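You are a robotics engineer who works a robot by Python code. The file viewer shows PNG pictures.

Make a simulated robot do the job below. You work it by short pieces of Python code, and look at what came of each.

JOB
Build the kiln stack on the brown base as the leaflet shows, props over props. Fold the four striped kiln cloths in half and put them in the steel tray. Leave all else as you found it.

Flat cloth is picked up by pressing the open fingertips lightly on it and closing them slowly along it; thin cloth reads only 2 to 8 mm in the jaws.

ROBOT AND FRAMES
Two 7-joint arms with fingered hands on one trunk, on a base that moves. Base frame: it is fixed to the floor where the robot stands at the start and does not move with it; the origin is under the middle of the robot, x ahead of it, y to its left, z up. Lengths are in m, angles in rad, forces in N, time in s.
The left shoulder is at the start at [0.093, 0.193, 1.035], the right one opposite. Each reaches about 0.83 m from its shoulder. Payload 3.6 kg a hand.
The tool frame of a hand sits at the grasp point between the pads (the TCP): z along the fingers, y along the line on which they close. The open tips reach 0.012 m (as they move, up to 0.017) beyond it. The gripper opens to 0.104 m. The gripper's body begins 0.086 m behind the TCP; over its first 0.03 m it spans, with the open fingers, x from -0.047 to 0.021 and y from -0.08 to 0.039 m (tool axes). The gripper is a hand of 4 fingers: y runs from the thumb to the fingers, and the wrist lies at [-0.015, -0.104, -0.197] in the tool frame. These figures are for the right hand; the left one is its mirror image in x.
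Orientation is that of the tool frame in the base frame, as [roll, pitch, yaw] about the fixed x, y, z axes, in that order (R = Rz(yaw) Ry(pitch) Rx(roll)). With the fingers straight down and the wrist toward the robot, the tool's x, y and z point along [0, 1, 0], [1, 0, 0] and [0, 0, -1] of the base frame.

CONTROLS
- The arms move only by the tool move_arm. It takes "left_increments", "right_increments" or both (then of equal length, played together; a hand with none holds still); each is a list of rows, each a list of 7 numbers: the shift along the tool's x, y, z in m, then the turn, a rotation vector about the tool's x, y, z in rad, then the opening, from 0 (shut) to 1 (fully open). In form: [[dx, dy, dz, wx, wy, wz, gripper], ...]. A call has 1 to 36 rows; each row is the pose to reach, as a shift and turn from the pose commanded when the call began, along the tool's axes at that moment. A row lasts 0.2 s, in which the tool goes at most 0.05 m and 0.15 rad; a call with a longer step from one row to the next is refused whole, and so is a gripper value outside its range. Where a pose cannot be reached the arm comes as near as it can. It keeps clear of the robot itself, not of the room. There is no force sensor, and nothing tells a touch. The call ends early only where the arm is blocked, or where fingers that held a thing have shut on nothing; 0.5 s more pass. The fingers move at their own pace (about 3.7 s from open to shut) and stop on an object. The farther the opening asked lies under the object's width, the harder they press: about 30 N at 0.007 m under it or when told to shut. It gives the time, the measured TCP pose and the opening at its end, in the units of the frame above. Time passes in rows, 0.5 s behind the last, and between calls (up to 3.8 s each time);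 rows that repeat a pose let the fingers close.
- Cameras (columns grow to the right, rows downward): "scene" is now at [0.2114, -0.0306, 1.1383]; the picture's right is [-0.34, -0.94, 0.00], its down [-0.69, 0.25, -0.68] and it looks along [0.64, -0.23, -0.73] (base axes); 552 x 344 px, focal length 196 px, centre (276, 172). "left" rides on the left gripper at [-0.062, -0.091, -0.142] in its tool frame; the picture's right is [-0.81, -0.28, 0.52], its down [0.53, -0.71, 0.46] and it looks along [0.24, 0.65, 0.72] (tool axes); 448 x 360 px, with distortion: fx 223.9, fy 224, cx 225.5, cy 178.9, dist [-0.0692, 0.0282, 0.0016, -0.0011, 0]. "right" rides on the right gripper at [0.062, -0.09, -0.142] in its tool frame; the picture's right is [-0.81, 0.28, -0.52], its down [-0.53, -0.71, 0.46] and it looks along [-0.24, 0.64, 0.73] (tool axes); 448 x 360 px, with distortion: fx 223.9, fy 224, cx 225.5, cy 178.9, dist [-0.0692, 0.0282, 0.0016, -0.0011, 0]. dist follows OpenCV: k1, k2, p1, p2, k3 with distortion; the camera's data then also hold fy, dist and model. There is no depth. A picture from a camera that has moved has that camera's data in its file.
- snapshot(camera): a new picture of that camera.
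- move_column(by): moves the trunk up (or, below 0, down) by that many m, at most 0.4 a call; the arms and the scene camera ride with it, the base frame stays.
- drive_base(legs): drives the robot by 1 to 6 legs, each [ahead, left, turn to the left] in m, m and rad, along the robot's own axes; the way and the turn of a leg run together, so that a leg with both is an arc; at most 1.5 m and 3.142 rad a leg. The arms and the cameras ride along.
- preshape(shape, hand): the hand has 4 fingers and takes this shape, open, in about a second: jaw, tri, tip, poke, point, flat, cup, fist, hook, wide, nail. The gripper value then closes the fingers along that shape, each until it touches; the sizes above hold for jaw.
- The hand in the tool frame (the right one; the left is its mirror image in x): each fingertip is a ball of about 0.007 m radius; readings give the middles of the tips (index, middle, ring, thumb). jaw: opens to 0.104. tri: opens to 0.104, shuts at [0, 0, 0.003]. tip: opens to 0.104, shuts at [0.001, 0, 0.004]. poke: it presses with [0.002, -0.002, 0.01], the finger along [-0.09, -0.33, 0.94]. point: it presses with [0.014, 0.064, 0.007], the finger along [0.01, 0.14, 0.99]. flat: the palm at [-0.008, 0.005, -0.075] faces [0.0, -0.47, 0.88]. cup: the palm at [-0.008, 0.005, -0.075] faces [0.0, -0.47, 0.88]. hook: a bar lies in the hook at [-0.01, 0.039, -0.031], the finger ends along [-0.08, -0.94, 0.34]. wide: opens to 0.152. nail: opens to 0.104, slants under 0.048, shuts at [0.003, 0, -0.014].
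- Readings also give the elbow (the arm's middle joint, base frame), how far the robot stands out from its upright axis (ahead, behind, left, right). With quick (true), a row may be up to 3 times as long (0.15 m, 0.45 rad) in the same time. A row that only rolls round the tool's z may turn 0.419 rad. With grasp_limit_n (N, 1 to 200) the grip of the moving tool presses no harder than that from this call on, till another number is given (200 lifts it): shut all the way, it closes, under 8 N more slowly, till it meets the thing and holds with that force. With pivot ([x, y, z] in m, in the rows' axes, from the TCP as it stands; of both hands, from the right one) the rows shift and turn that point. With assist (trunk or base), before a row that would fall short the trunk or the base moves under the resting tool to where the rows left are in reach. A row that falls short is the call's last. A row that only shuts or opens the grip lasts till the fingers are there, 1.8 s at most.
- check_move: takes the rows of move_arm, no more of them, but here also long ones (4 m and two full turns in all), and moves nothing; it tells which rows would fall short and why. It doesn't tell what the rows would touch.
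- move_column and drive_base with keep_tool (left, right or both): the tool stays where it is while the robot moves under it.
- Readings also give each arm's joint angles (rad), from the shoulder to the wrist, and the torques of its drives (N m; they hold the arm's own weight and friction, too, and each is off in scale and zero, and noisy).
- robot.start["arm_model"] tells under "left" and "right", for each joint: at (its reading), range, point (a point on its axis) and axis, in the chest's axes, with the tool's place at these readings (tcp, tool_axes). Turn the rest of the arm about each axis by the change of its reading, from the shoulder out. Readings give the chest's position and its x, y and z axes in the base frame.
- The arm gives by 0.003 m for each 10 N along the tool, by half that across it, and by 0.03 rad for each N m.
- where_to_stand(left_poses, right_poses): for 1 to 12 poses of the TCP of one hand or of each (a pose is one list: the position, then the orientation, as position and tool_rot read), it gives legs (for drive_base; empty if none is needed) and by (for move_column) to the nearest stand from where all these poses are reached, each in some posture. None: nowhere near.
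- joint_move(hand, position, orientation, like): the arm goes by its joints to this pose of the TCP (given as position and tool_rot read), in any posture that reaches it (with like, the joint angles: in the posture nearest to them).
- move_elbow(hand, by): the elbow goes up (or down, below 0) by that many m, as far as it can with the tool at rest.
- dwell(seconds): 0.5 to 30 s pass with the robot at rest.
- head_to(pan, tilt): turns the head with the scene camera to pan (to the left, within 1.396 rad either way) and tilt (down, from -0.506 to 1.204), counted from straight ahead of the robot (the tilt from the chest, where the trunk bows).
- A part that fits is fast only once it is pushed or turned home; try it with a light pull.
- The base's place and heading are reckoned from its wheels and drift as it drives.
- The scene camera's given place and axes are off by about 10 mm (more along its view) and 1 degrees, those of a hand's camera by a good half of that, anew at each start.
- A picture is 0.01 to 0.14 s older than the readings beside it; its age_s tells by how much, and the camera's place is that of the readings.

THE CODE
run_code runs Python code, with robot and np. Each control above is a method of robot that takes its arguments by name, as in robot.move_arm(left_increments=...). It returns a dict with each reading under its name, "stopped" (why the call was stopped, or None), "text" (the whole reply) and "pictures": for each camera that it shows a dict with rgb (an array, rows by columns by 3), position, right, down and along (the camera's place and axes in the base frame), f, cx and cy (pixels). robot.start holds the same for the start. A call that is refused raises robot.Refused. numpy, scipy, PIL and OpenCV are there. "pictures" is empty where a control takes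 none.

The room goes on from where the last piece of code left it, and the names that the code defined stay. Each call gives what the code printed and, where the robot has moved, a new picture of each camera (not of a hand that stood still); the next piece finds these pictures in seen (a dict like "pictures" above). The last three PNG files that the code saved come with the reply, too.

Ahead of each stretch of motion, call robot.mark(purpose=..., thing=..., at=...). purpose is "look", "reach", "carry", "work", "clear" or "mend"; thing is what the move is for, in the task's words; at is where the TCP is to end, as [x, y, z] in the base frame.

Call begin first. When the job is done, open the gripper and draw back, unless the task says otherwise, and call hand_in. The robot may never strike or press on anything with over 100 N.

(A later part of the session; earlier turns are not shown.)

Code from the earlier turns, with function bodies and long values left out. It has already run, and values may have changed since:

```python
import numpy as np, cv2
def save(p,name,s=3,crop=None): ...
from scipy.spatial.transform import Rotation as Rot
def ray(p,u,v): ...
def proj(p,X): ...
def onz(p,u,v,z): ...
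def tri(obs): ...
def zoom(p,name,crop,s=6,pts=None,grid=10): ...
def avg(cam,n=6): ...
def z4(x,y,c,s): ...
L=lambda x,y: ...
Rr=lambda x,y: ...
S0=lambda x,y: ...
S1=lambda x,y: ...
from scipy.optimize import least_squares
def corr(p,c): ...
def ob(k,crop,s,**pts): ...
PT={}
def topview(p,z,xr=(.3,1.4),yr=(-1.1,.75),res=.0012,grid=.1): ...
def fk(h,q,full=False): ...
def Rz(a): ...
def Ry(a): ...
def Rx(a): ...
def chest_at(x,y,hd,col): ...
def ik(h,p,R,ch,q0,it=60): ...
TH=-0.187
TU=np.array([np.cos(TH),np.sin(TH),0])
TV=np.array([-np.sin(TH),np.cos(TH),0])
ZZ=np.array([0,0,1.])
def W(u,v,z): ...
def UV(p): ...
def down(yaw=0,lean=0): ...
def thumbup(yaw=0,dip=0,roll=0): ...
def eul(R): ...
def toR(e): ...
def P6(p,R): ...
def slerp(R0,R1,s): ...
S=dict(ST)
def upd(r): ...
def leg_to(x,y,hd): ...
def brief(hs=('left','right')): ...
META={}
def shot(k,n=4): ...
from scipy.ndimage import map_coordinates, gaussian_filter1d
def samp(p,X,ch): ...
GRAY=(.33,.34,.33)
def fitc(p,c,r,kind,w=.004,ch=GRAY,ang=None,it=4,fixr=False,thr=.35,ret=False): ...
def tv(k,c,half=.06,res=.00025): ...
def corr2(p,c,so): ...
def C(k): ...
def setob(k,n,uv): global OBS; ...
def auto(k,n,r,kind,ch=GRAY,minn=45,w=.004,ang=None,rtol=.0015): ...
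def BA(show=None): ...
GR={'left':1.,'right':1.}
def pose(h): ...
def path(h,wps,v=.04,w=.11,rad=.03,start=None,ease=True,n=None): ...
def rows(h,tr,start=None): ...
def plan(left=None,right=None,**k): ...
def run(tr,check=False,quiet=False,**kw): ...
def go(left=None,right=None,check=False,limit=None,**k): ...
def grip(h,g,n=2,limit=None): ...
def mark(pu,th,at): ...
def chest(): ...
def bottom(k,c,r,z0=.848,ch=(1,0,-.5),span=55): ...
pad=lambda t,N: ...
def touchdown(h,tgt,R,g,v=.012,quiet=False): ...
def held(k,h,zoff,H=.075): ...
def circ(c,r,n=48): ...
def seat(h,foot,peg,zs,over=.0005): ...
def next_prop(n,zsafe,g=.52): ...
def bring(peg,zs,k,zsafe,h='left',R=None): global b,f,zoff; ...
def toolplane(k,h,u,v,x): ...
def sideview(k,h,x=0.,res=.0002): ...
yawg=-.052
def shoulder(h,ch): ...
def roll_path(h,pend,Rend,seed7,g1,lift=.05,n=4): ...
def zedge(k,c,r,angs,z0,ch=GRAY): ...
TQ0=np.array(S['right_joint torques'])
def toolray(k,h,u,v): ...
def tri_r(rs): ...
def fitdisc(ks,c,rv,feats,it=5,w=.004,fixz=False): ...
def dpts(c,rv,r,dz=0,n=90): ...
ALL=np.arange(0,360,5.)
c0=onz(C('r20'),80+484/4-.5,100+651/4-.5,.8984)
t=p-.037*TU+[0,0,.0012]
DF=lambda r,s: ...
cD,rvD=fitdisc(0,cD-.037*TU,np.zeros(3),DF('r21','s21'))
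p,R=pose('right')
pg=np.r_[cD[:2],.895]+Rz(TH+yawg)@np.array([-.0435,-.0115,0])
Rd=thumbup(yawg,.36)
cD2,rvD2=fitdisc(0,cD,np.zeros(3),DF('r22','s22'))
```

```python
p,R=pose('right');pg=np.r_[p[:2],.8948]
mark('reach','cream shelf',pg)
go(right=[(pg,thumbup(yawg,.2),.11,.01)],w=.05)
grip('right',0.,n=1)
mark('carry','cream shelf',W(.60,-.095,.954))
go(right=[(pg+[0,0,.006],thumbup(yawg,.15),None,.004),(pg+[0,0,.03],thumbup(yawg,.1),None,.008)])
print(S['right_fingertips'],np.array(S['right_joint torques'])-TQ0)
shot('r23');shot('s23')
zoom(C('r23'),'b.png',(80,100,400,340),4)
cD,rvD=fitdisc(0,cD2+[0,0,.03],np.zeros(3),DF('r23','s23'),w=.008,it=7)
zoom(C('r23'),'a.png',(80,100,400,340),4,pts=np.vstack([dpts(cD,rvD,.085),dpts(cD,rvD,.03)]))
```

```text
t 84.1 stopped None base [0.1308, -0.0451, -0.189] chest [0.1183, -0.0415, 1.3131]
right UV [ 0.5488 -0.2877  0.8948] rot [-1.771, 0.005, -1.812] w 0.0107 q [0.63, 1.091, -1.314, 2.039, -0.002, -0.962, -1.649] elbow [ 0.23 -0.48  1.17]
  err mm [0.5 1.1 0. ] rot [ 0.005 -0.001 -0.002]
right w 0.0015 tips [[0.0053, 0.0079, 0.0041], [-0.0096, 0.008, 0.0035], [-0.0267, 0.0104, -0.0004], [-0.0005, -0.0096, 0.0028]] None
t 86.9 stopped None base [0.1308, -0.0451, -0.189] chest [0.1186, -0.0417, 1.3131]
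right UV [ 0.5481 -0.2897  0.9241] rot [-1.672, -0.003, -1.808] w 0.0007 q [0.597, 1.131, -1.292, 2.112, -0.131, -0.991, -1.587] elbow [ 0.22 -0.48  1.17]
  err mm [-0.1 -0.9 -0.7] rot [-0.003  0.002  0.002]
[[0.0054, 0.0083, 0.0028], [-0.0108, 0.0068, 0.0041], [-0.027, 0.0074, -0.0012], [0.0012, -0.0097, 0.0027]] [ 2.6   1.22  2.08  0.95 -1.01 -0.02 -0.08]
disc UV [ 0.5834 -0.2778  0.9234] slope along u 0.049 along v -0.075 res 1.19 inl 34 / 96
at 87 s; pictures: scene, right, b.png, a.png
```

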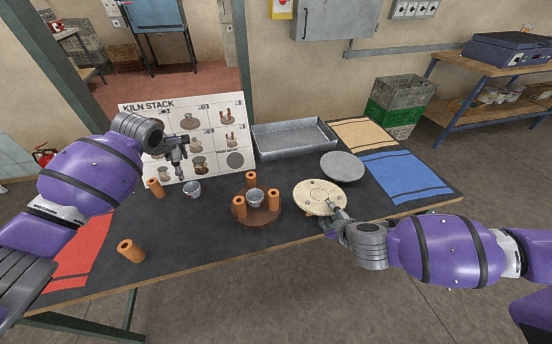

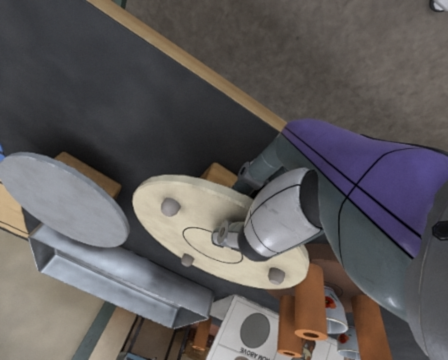

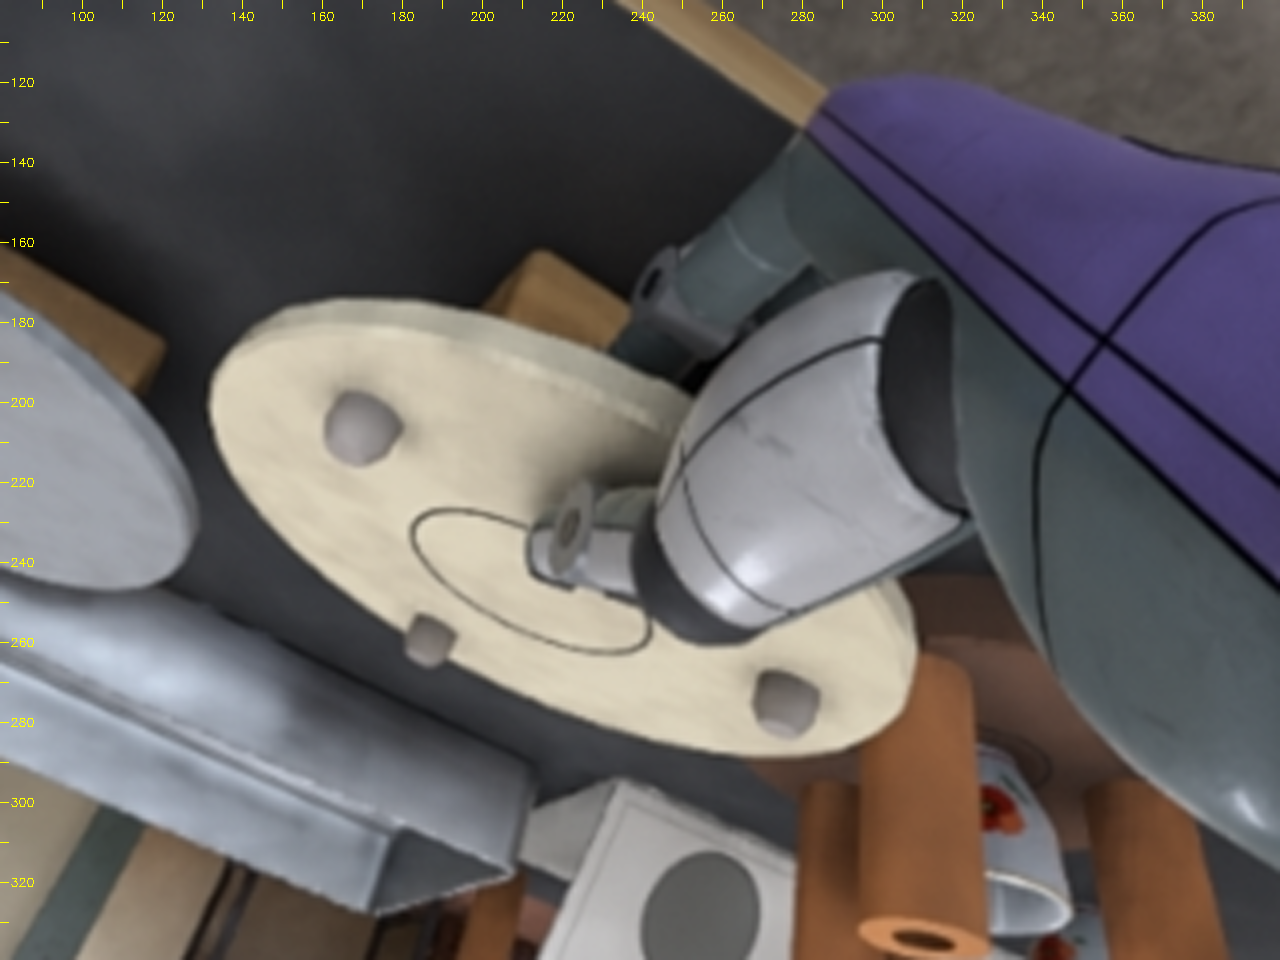

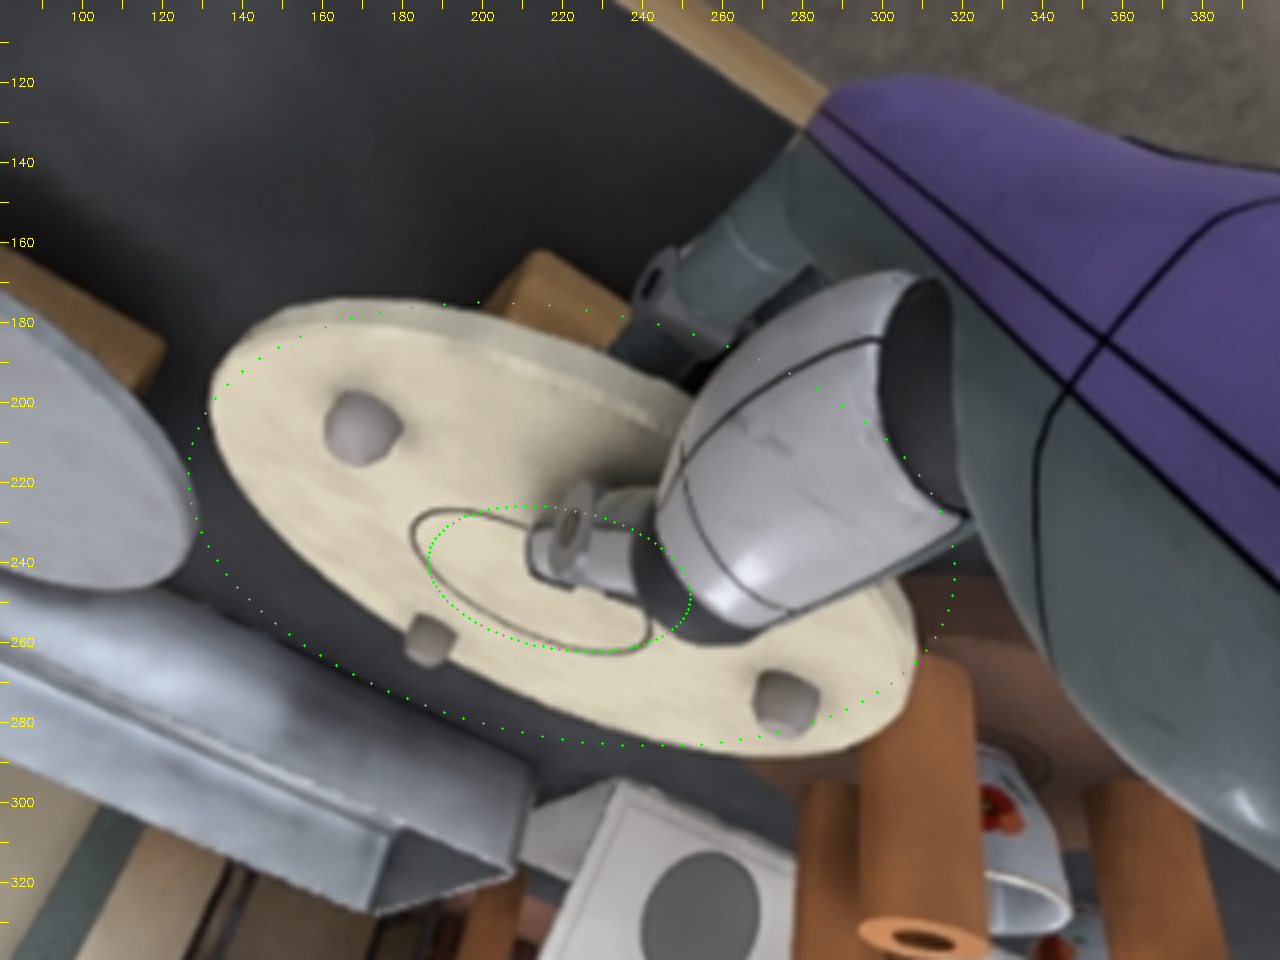

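```python
def pegs(c,rv,ang,dz=.0075): 
    return c+Rot.from_rotvec(rv).apply([[.062*np.cos(TH+ang+a),.062*np.sin(TH+ang+a),dz] for a in(2*np.pi/3,0,-2*np.pi/3)])
def pnp(k,px,c0,ring=None):
    def f(y):
        rv=np.array([y[3],y[4],0]);o=(proj(C(k),pegs(y[:3],rv,y[5]))-px).ravel()
        if ring is not None: o=np.r_[o,(proj(C(k),y[:3])[0]-ring)*.5]
        return np.r_[o,(y[:3]-c0)/.01]
    o=least_squares(f,np.r_[c0,0,0,0],x_scale=[.001]*3+[.01]*3);print(UV(o.x[:3]),o.x[3:],o.fun.round(1));return o.x[:3],np.array([o.x[3],o.x[4],0]),o.x[5]
zp=lambda pts:np.array([[80+x/4-.5,100+y/4-.5] for x,y in pts])
c_,rv_,an=pnp('r23',zp([(787,722),(425,653),(357,448)]),cD2+[0,0,.025])
cD,rvD=fitdisc(0,c_,rv_,DF('r23','s23'),w=.006,it=7)
zoom(C('r23'),'a.png',(80,100,400,340),4,pts=np.vstack([dpts(cD,rvD,.085),dpts(cD,rvD,.03),pegs(cD,rvD,-.052)]))
```

```text
[ 0.5899 -0.281   0.9234] [ 0.0991  0.1519 -0.0372] [-0.  -0.   0.   0.   0.   0.  -0.2 -0.1  0. ]
disc UV [ 0.5918 -0.2816  0.922 ] slope along u -0.176 along v 0.081 res 0.18 inl 146 / 152
at 87 s; pictures: a.png
```

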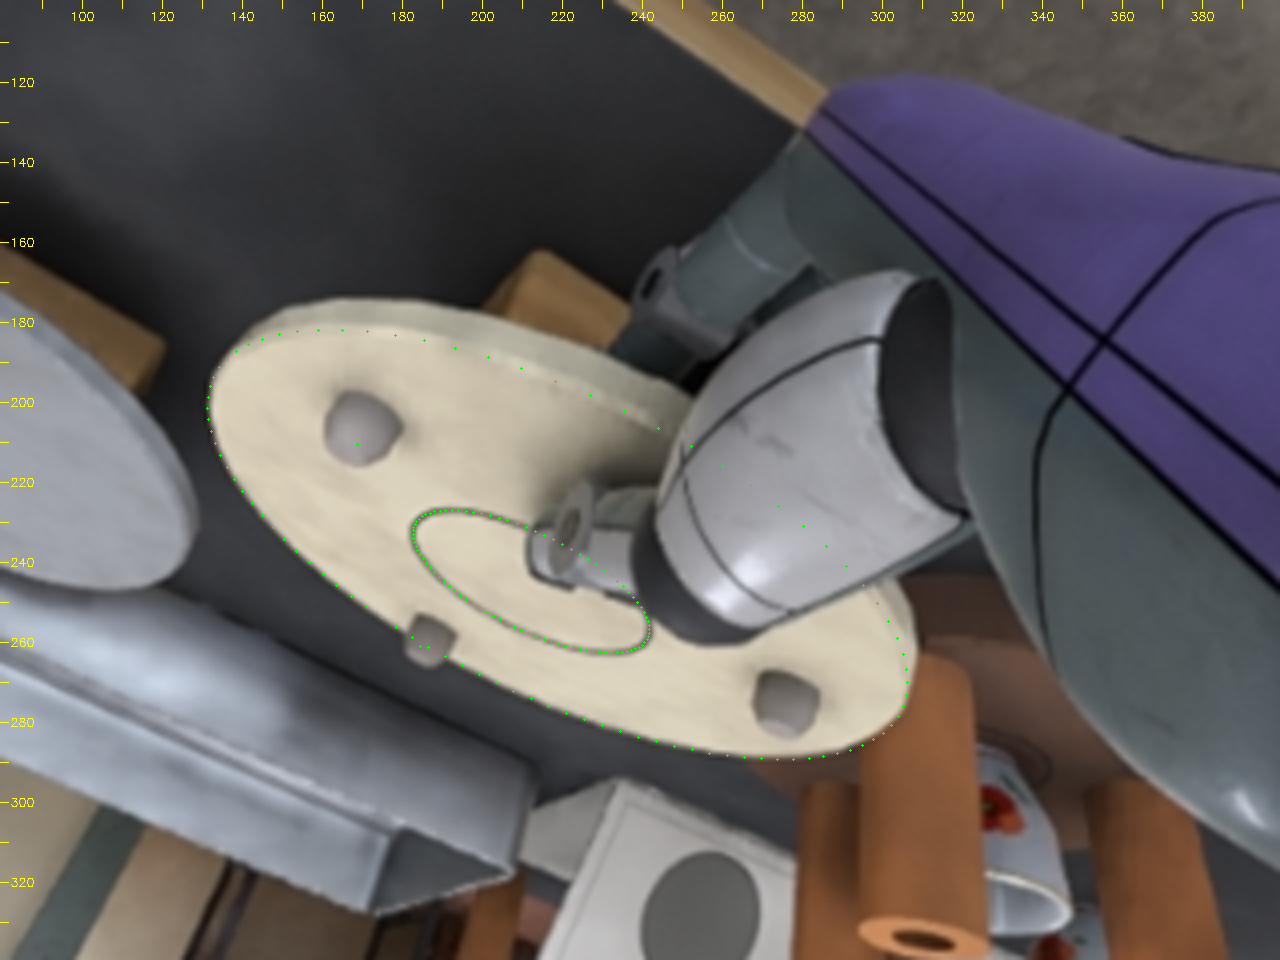

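```python
def carry_pose(h,c,rv,ctarget,dyaw=0):
    p,R=pose(h);Q=Rz(dyaw)@Rot.from_rotvec(-rv).as_matrix()
    return ctarget+Q@(p-c),Q@R
CB=np.r_[PT['ring'][:2],.8742+.075+.008]
p1,R1=carry_pose('right',cD,rvD,np.r_[cD[:2],.992]+.01*TU,.02)
p2,R2=carry_pose('right',cD,rvD,CB+[0,0,.035],.04)
p3,R3=carry_pose('right',cD,rvD,CB+[0,0,.018],.04)
mark('carry','cream shelf',p3-[0,0,.018])
tr=plan(right=[(p1,R1,None,.016),(p2,R2,None,.022),(p3,R3,None,.008)],w=.06)
run(tr,check=True);run(tr)
print(S['right_fingertips'])
shot('r24');shot('s24');shot('l24')
cD,rvD=fitdisc(0,CB+[0,0,.018],np.zeros(3),DF('r24','s24'),w=.006,it=7)
zoom(C('r24'),'a.png',(80,100,400,340),4,pts=np.vstack([dpts(cD,rvD,.085),dpts(cD,rvD,.03),pegs(cD,rvD,0)]))
zoom(C('s24'),'b.png',(200,140,340,250),9,pts=np.vstack([dpts(cD,rvD,.085),pegs(cD,rvD,0)]))
```

```text
every row is in reach
right fingertips at the last pose, as now bent (base frame): [[0.578, -0.21, 0.964], [0.581, -0.193, 0.964], [0.579, -0.177, 0.962], [0.577, -0.203, 0.981]]
t 90.7 stopped None base [0.1308, -0.0451, -0.189] chest [0.1186, -0.0416, 1.313]
right UV [ 0.6026 -0.0921  0.9706] rot [-1.494, -0.071, -1.773] w 0.0007 q [0.73, 0.517, -1.344, 1.946, -0.3, -1.412, -1.77] elbow [ 0.31 -0.34  1.08]
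  err mm [0.5 0.4 0.2] rot [ 0.003 -0.001  0.002]
[[0.0054, 0.0083, 0.0028], [-0.0123, 0.0069, 0.0032], [-0.0277, 0.007, 0.0004], [0.0003, -0.01, 0.0029]]
disc UV [ 0.6454 -0.0804  0.9747] slope along u -0.022 along v -0.017 res 0.18 inl 121 / 135
at 91 s; pictures: scene, right, a.png, b.png
```

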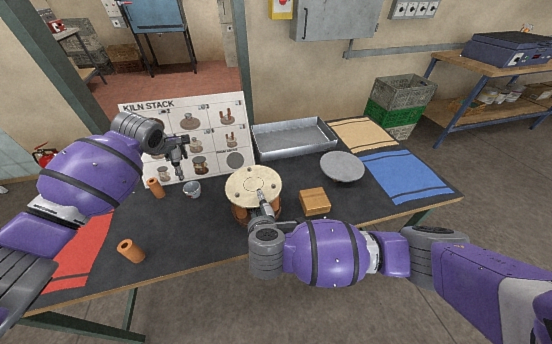

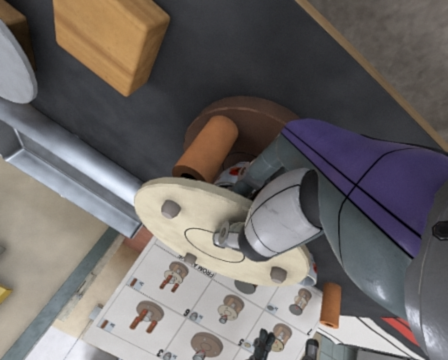

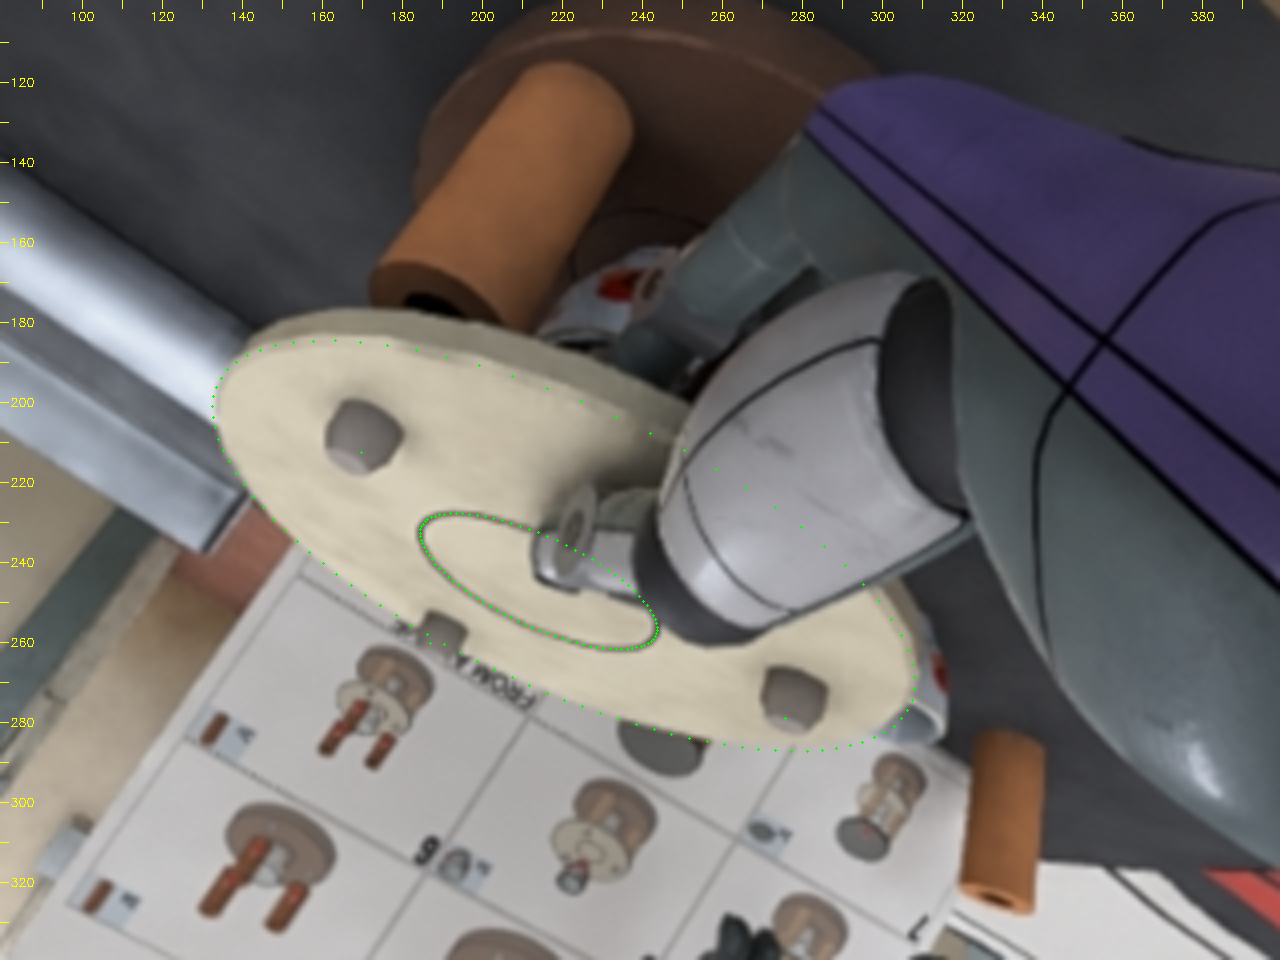

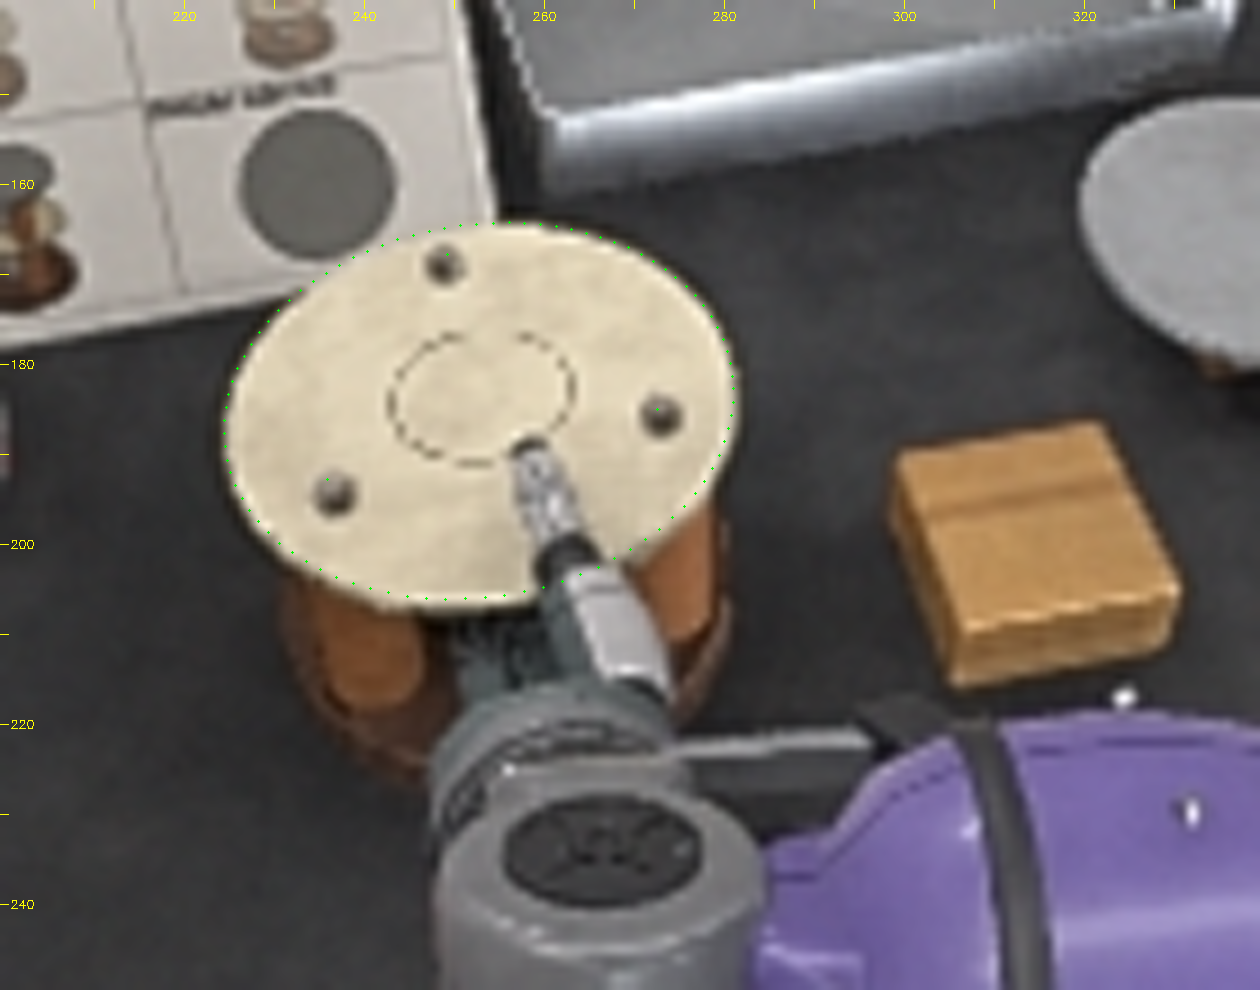

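```python
ct=W(.6452,-.083,.9562)
p4,R4=carry_pose('right',cD,rvD,ct)
mark('carry','cream shelf',p4)
go(right=[(p4+[0,0,.007],R4,None,.005),(p4,R4,None,.003)])
shot('r25');shot('s25')
cD,rvD=fitdisc(0,ct,np.zeros(3),DF('r25','s25'),w=.004,it=6)
print(S['right_fingertips'],np.array(S['right_joint torques'])-TQ0)
zoom(C('r25'),'a.png',(80,70,400,340),4,pts=np.vstack([dpts(cD,rvD,.085),dpts(cD,rvD,.03),pegs(cD,rvD,0),circ(PT['ring'],.085),circ(np.r_[PT['g3'][:2],.8742],.017)]))
```

```text
t 92.4 stopped None base [0.1308, -0.0451, -0.189] chest [0.1181, -0.0414, 1.3131]
right UV [ 0.6031 -0.0946  0.9529] rot [-1.469, -0.058, -1.775] w 0.0007 q [0.702, 0.517, -1.36, 1.888, -0.361, -1.351, -1.714] elbow [ 0.3  -0.34  1.07]
  err mm [ 0.6 -0.1  1.9] rot [-0.005 -0.002 -0.   ]
disc UV [ 0.6452 -0.0838  0.9586] slope along u -0.005 along v 0.001 res 0.13 inl 133 / 140
[[0.0054, 0.0083, 0.0028], [-0.0099, 0.0074, 0.003], [-0.0277, 0.007, 0.0004], [0.0003, -0.01, 0.0029]] [ 3.43 -5.92  0.13  1.28 -0.39 -0.01 -0.1 ]
at 92 s; pictures: scene, right, a.png
```

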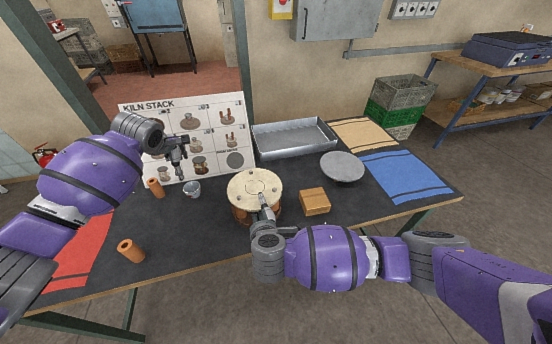

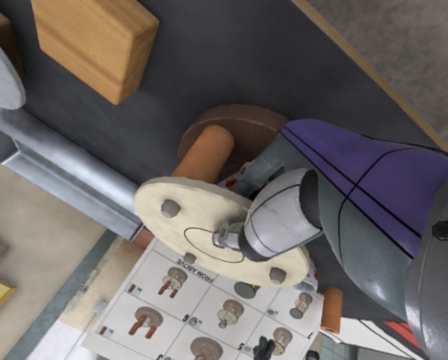

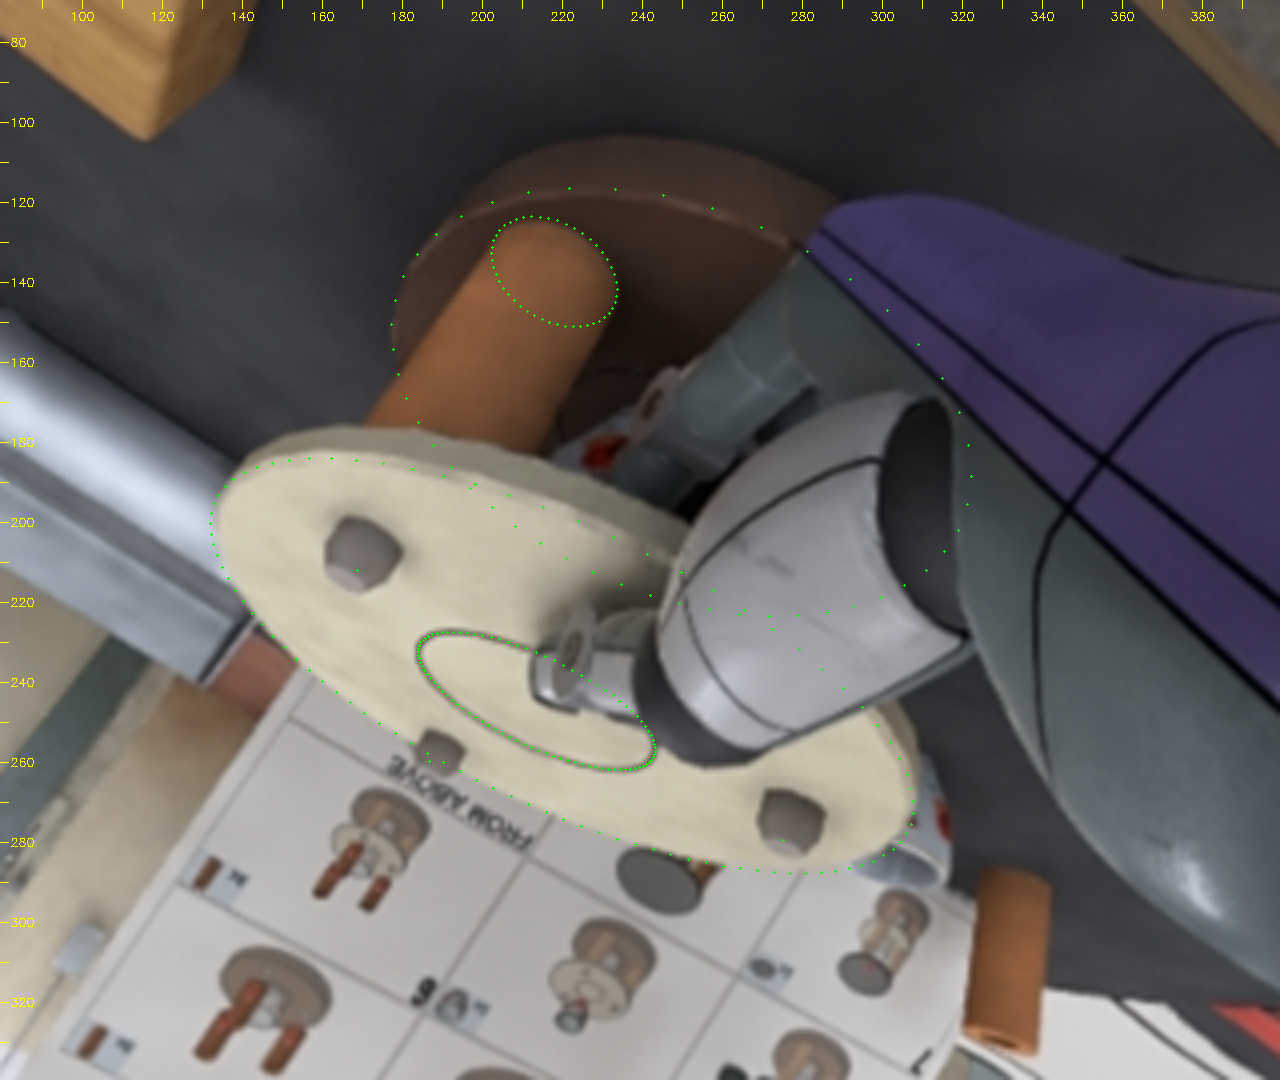

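```python
p,R=pose('right')
mark('clear','cream shelf',p-.08*TU)
upd(robot.move_arm(right_increments=[[0,0,0,0,0,0,.12],[float(x) for x in R.T@np.array([0,0,.002])]+[0,0,0,.21]]));GR['right']=.21
p,R=pose('right');print(UV(p),S['right_fingertips'])
go(right=[(p-.07*TU,R,None,.016),(W(.53,-.27,.97),thumbup(.1,.15),None,.03)])
shot('r26');shot('s26')
zoom(C('s26'),'a.png',(0,0,552,344),3,grid=20)
zoom(C('r26'),'b.png',(0,0,448,360),3,grid=20)
for k,n,x,y in[('s4','wall L',60,490),('s3','wall L',60,512),('s4','crates',1320,420),('s4','bench leg',1420,470),('s6','crate',605,497),('s6','bench leg',682,468),('s1','bench leg L',415,650),('l4','wall R',263*3,105*3)]:
    print(k,n,UV(onz(C(k),x/3,y/3,0)))
```

```text
[ 0.6018 -0.0948  0.9535] [[0.0064, 0.0168, 0.0041], [-0.0111, 0.0179, 0.0029], [-0.027, 0.0188, -0.0001], [0.0003, -0.0191, 0.0037]]
t 96.8 stopped None base [0.1308, -0.0451, -0.189] chest [0.1186, -0.0415, 1.3129]
right UV [ 0.5297 -0.2704  0.9701] rot [-1.714, 0.003, -1.663] w 0.0218 q [0.689, 1.269, -1.318, 2.299, 0.028, -0.951, -1.728] elbow [ 0.21 -0.5   1.21]
  err mm [-0.3 -0.4  0.1] rot [ 0.002 -0.007 -0.005]
s4 wall L [2.1693 2.2714 0.    ]
s3 wall L [ 2.2121  2.2297 -0.    ]
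s4 crates [ 1.8518 -2.2253  0.    ]
s4 bench leg [ 1.5299 -2.3508  0.    ]
s6 crate [ 1.7421 -2.0003  0.    ]
s6 bench leg [ 1.535  -2.3265  0.    ]
s1 bench leg L [1.2366 1.7906 0.    ]
l4 wall R [ 2.309  -0.2203  0.    ]
at 97 s; pictures: scene, right, a.png, b.png
```

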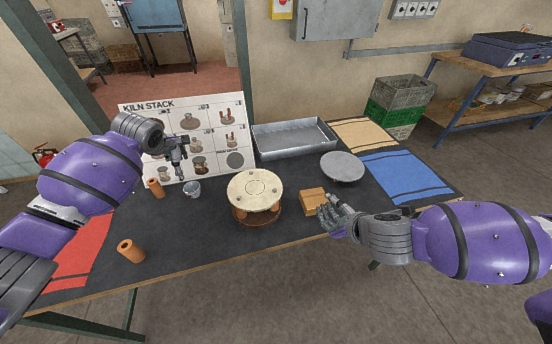

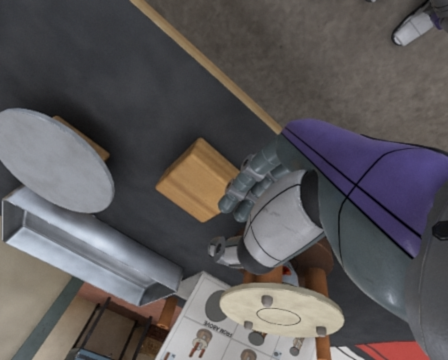

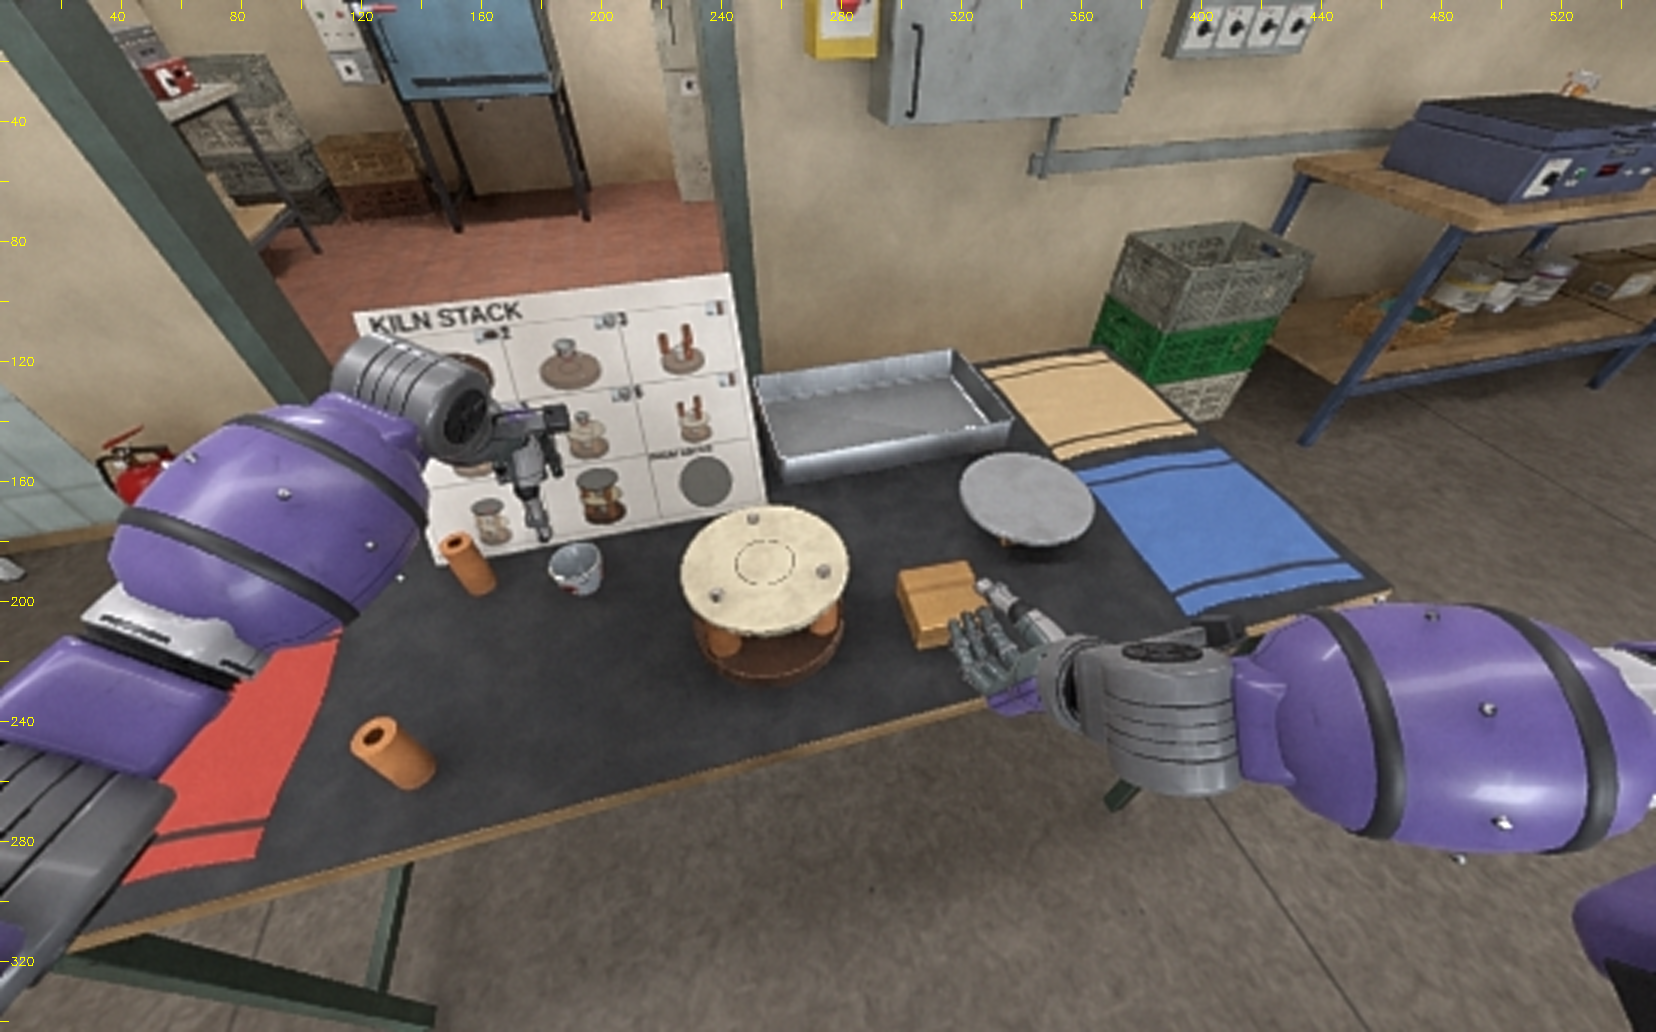

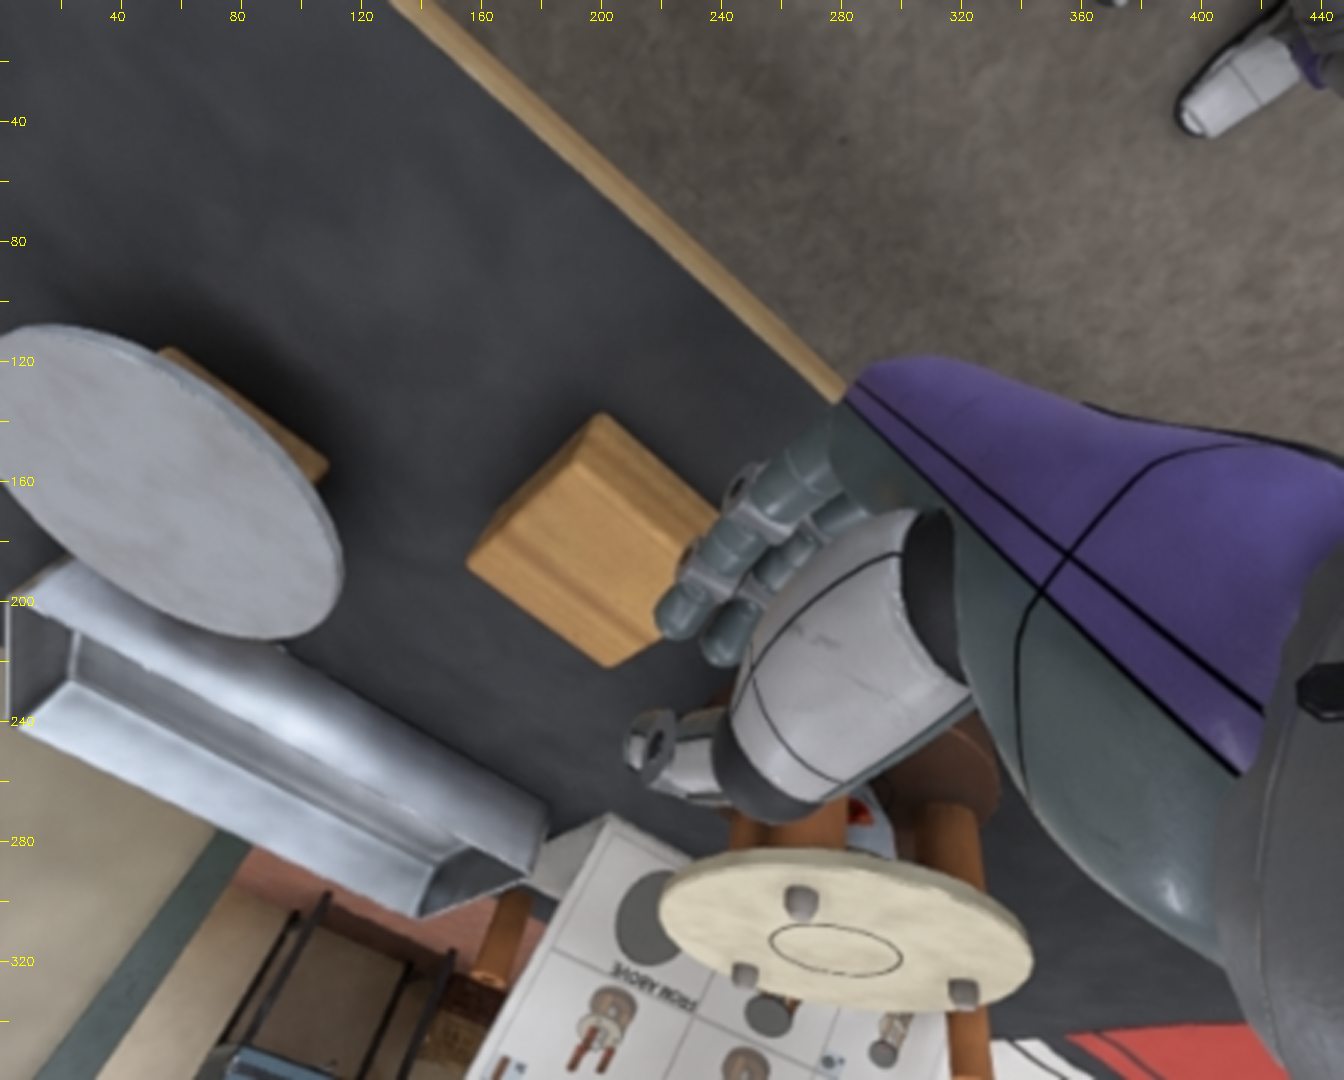

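```python
shot('l26');f=fitc(C('l26'),np.r_[PT['c1'][:2],.893],.0273,'bright');print(UV(f[0]),f[1:])
c=np.r_[f[0][:2],.883]+.001*TU
mark('reach','cup',c)
go(left=[(c+[0,0,.04],down(),.76,.035),(c,down(),.74,.02)])
assert np.linalg.norm(pose('left')[0]-c)<.004
grip('left',.3,n=1,limit=9)
shot('l27');p0,_=pose('left')
f=fitc(C('l27'),f[0],.0273,'bright',ang=np.arange(170,340,4));print('cup in hand',UV(f[0]-p0),f[1:]);offc=f[0]-p0
t=np.r_[CB[:2]-offc[:2],p0[2]+.108]
mark('carry','cup',t)
go(left=[(p0+[-.01,0,.10],down(),None,.035),(t+[0,0,.045]+.06*TV,down(),None,.035),(t+[0,0,.04],down(),None,.025),(t+[0,0,.018],down(),None,.012)])
shot('l28');shot('s28');shot('r28')
cD,rvD=fitdisc(0,CB,np.zeros(3),[('l28',.085,0,'down',np.r_[180:330:4],GRAY),('l28',.03,0,'dark',np.r_[190:320:5],GRAY),('s26',.085,0,'down',np.r_[-110:90:5],GRAY),('r26',.03,0,'dark',ALL,GRAY)],w=.004)
zoom(C('l28'),'a.png',(120,100,448,360),4,pts=np.vstack([dpts(cD,rvD,.085),dpts(cD,rvD,.03),pegs(cD,rvD,0,.009)]))
```

```text
[0.7578 0.125  0.893 ] (np.float64(0.02748004488256096), 0.00018708061323998923, 70)
t 98.3 stopped None base [0.1308, -0.0451, -0.189] chest [0.1185, -0.0415, 1.3129]
left UV [0.7586 0.1249 0.8828] rot [3.14, 0.0, 1.388] w 0.0751 q [0.983, 0.298, -0.85, 0.958, 0.436, -0.92, 0.567] elbow [0.39 0.24 1.12]
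  err mm [-0.2 -0.  -0.2] rot [-0.    -0.002  0.004]
left w 0.0477 tips [[-0.0094, 0.0309, 0.0035], [0.0079, 0.0319, 0.0039], [0.0246, -0.0067, -0.0584], [0.0, -0.0318, 0.0028]] None
cup in hand [ 0.0013 -0.0011  0.0101] (np.float64(0.02689163600245518), 0.0001679015519318542, 40)
t 102.9 stopped None base [0.1308, -0.0451, -0.189] chest [0.1186, -0.0416, 1.3128]
left UV [ 0.6433 -0.0815  1.0088] rot [-3.135, -0.004, 1.381] w 0.0474 q [1.025, 0.079, -1.005, 1.529, 0.251, -1.602, 0.993] elbow [0.4  0.17 1.12]
  err mm [-0.7 -0.1 -0.1] rot [ 0.005  0.006 -0.003]
disc UV [ 0.6427 -0.0839  0.9587] slope along u -0.015 along v 0.014 res 0.15 inl 165 / 172
at 103 s; pictures: scene, left, a.png
```

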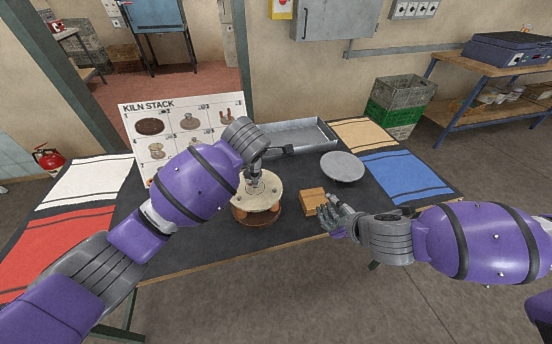

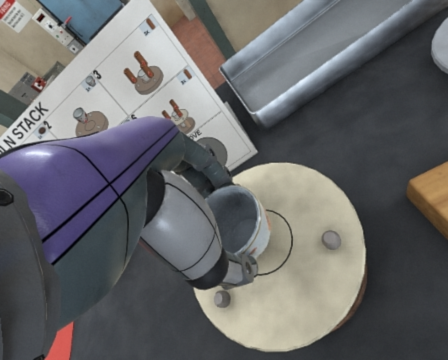

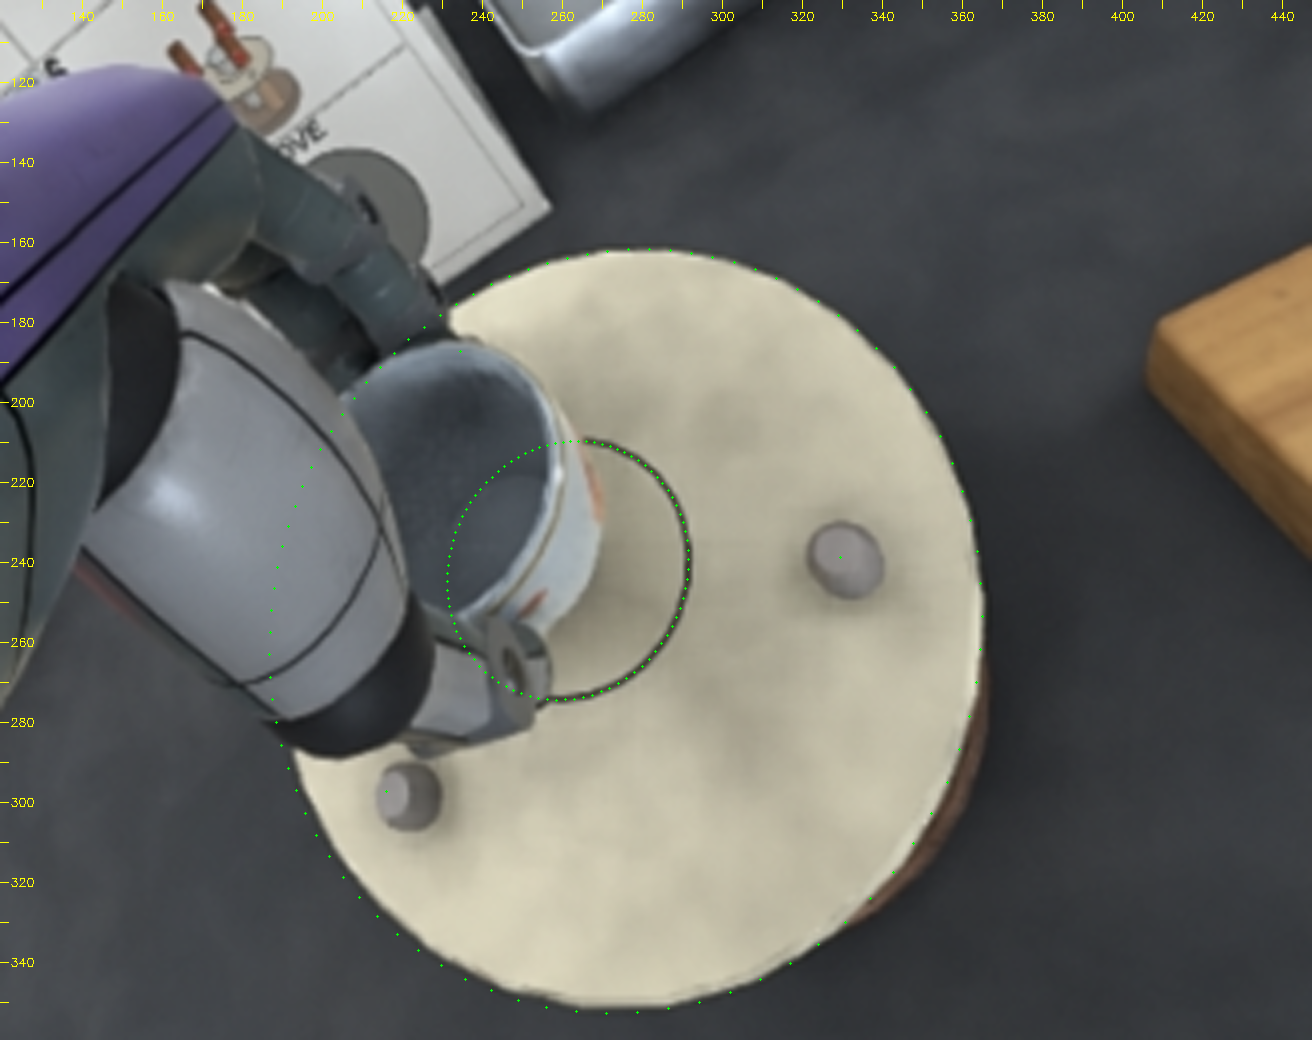

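```python
ZS=.9572
f=fitc(C('l28'),np.r_[cD[:2],ZS],.03,'dark',ang=np.r_[190:330:4]);print('ring',UV(f[0]),f[1:]);CS=f[0]
f=fitc(C('l28'),CS,.0845,'down',ang=np.r_[120:350:4]);print('rim',UV(f[0]),f[1:])
for n,(x,y) in dict(h3=(839,552),h1=(395,793)).items():
    X=onz(C('l28'),120+x/4-.5,100+y/4-.5,ZS+.0092)-CS;print(n,UV(X),np.degrees(np.arctan2(X@TV,X@TU)).round(1),np.linalg.norm(X[:2]))
p,R=pose('left');t=np.r_[CS[:2]-offc[:2],p0[2]+.108-.0003]
mark('carry','cup',t)
go(left=[(t,down(),None,.007)])
mark('clear','cup',t+[0,0,.06])
grip('left',.72,n=1)
c=np.r_[PT['pE'][:2],.912]
mark('reach','prop',c)
go(left=[(t+[0,0,.055],down(),None,.025),(W(.60,.06,1.05),down(),.6,.04)])
shot('l29');shot('s29')
zoom(C('l29'),'a.png',(120,60,448,360),4,pts=np.vstack([circ(CS,.0845),pegs(CS,np.zeros(3),0,.009)]))
```

```text
ring [ 0.6433 -0.0838  0.9572] (np.float64(0.029987929668300793), 9.85288861124825e-06, 31)
rim [ 0.6424 -0.0844  0.9572] (np.float64(0.0844061398337345), 0.00019091001449976497, 56)
h3 [-0.0301 -0.0543  0.0092] -119.0 0.062059332202146704
h1 [-0.0318  0.0528  0.0092] 121.1 0.06163534075004451
t 104.1 stopped None base [0.1308, -0.0451, -0.189] chest [0.1188, -0.0416, 1.3126]
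left UV [ 0.6425 -0.0822  0.9918] rot [3.138, 0.0, 1.379] w 0.0477 q [1.009, 0.091, -1.038, 1.52, 0.237, -1.557, 1.021] elbow [0.39 0.18 1.12]
  err mm [0.5 0.4 1.2] rot [-0.001 -0.004 -0.005]
left w 0.0747 tips [[-0.0075, 0.0441, 0.0043], [0.008, 0.0437, 0.0033], [0.0249, -0.0073, -0.0567], [-0.0001, -0.0449, 0.0031]] None
t 107.4 stopped None base [0.1308, -0.0451, -0.189] chest [0.1187, -0.0415, 1.3127]
left UV [0.5988 0.06   1.0501] rot [3.141, 0.002, 1.386] w 0.0625 q [0.918, 0.487, -0.827, 2.025, 0.431, -1.735, 0.935] elbow [0.36 0.3  1.12]
  err mm [-1.2 -0.   0.1] rot [-0.002 -0.     0.002]
at 107 s; pictures: scene, left, a.png
```

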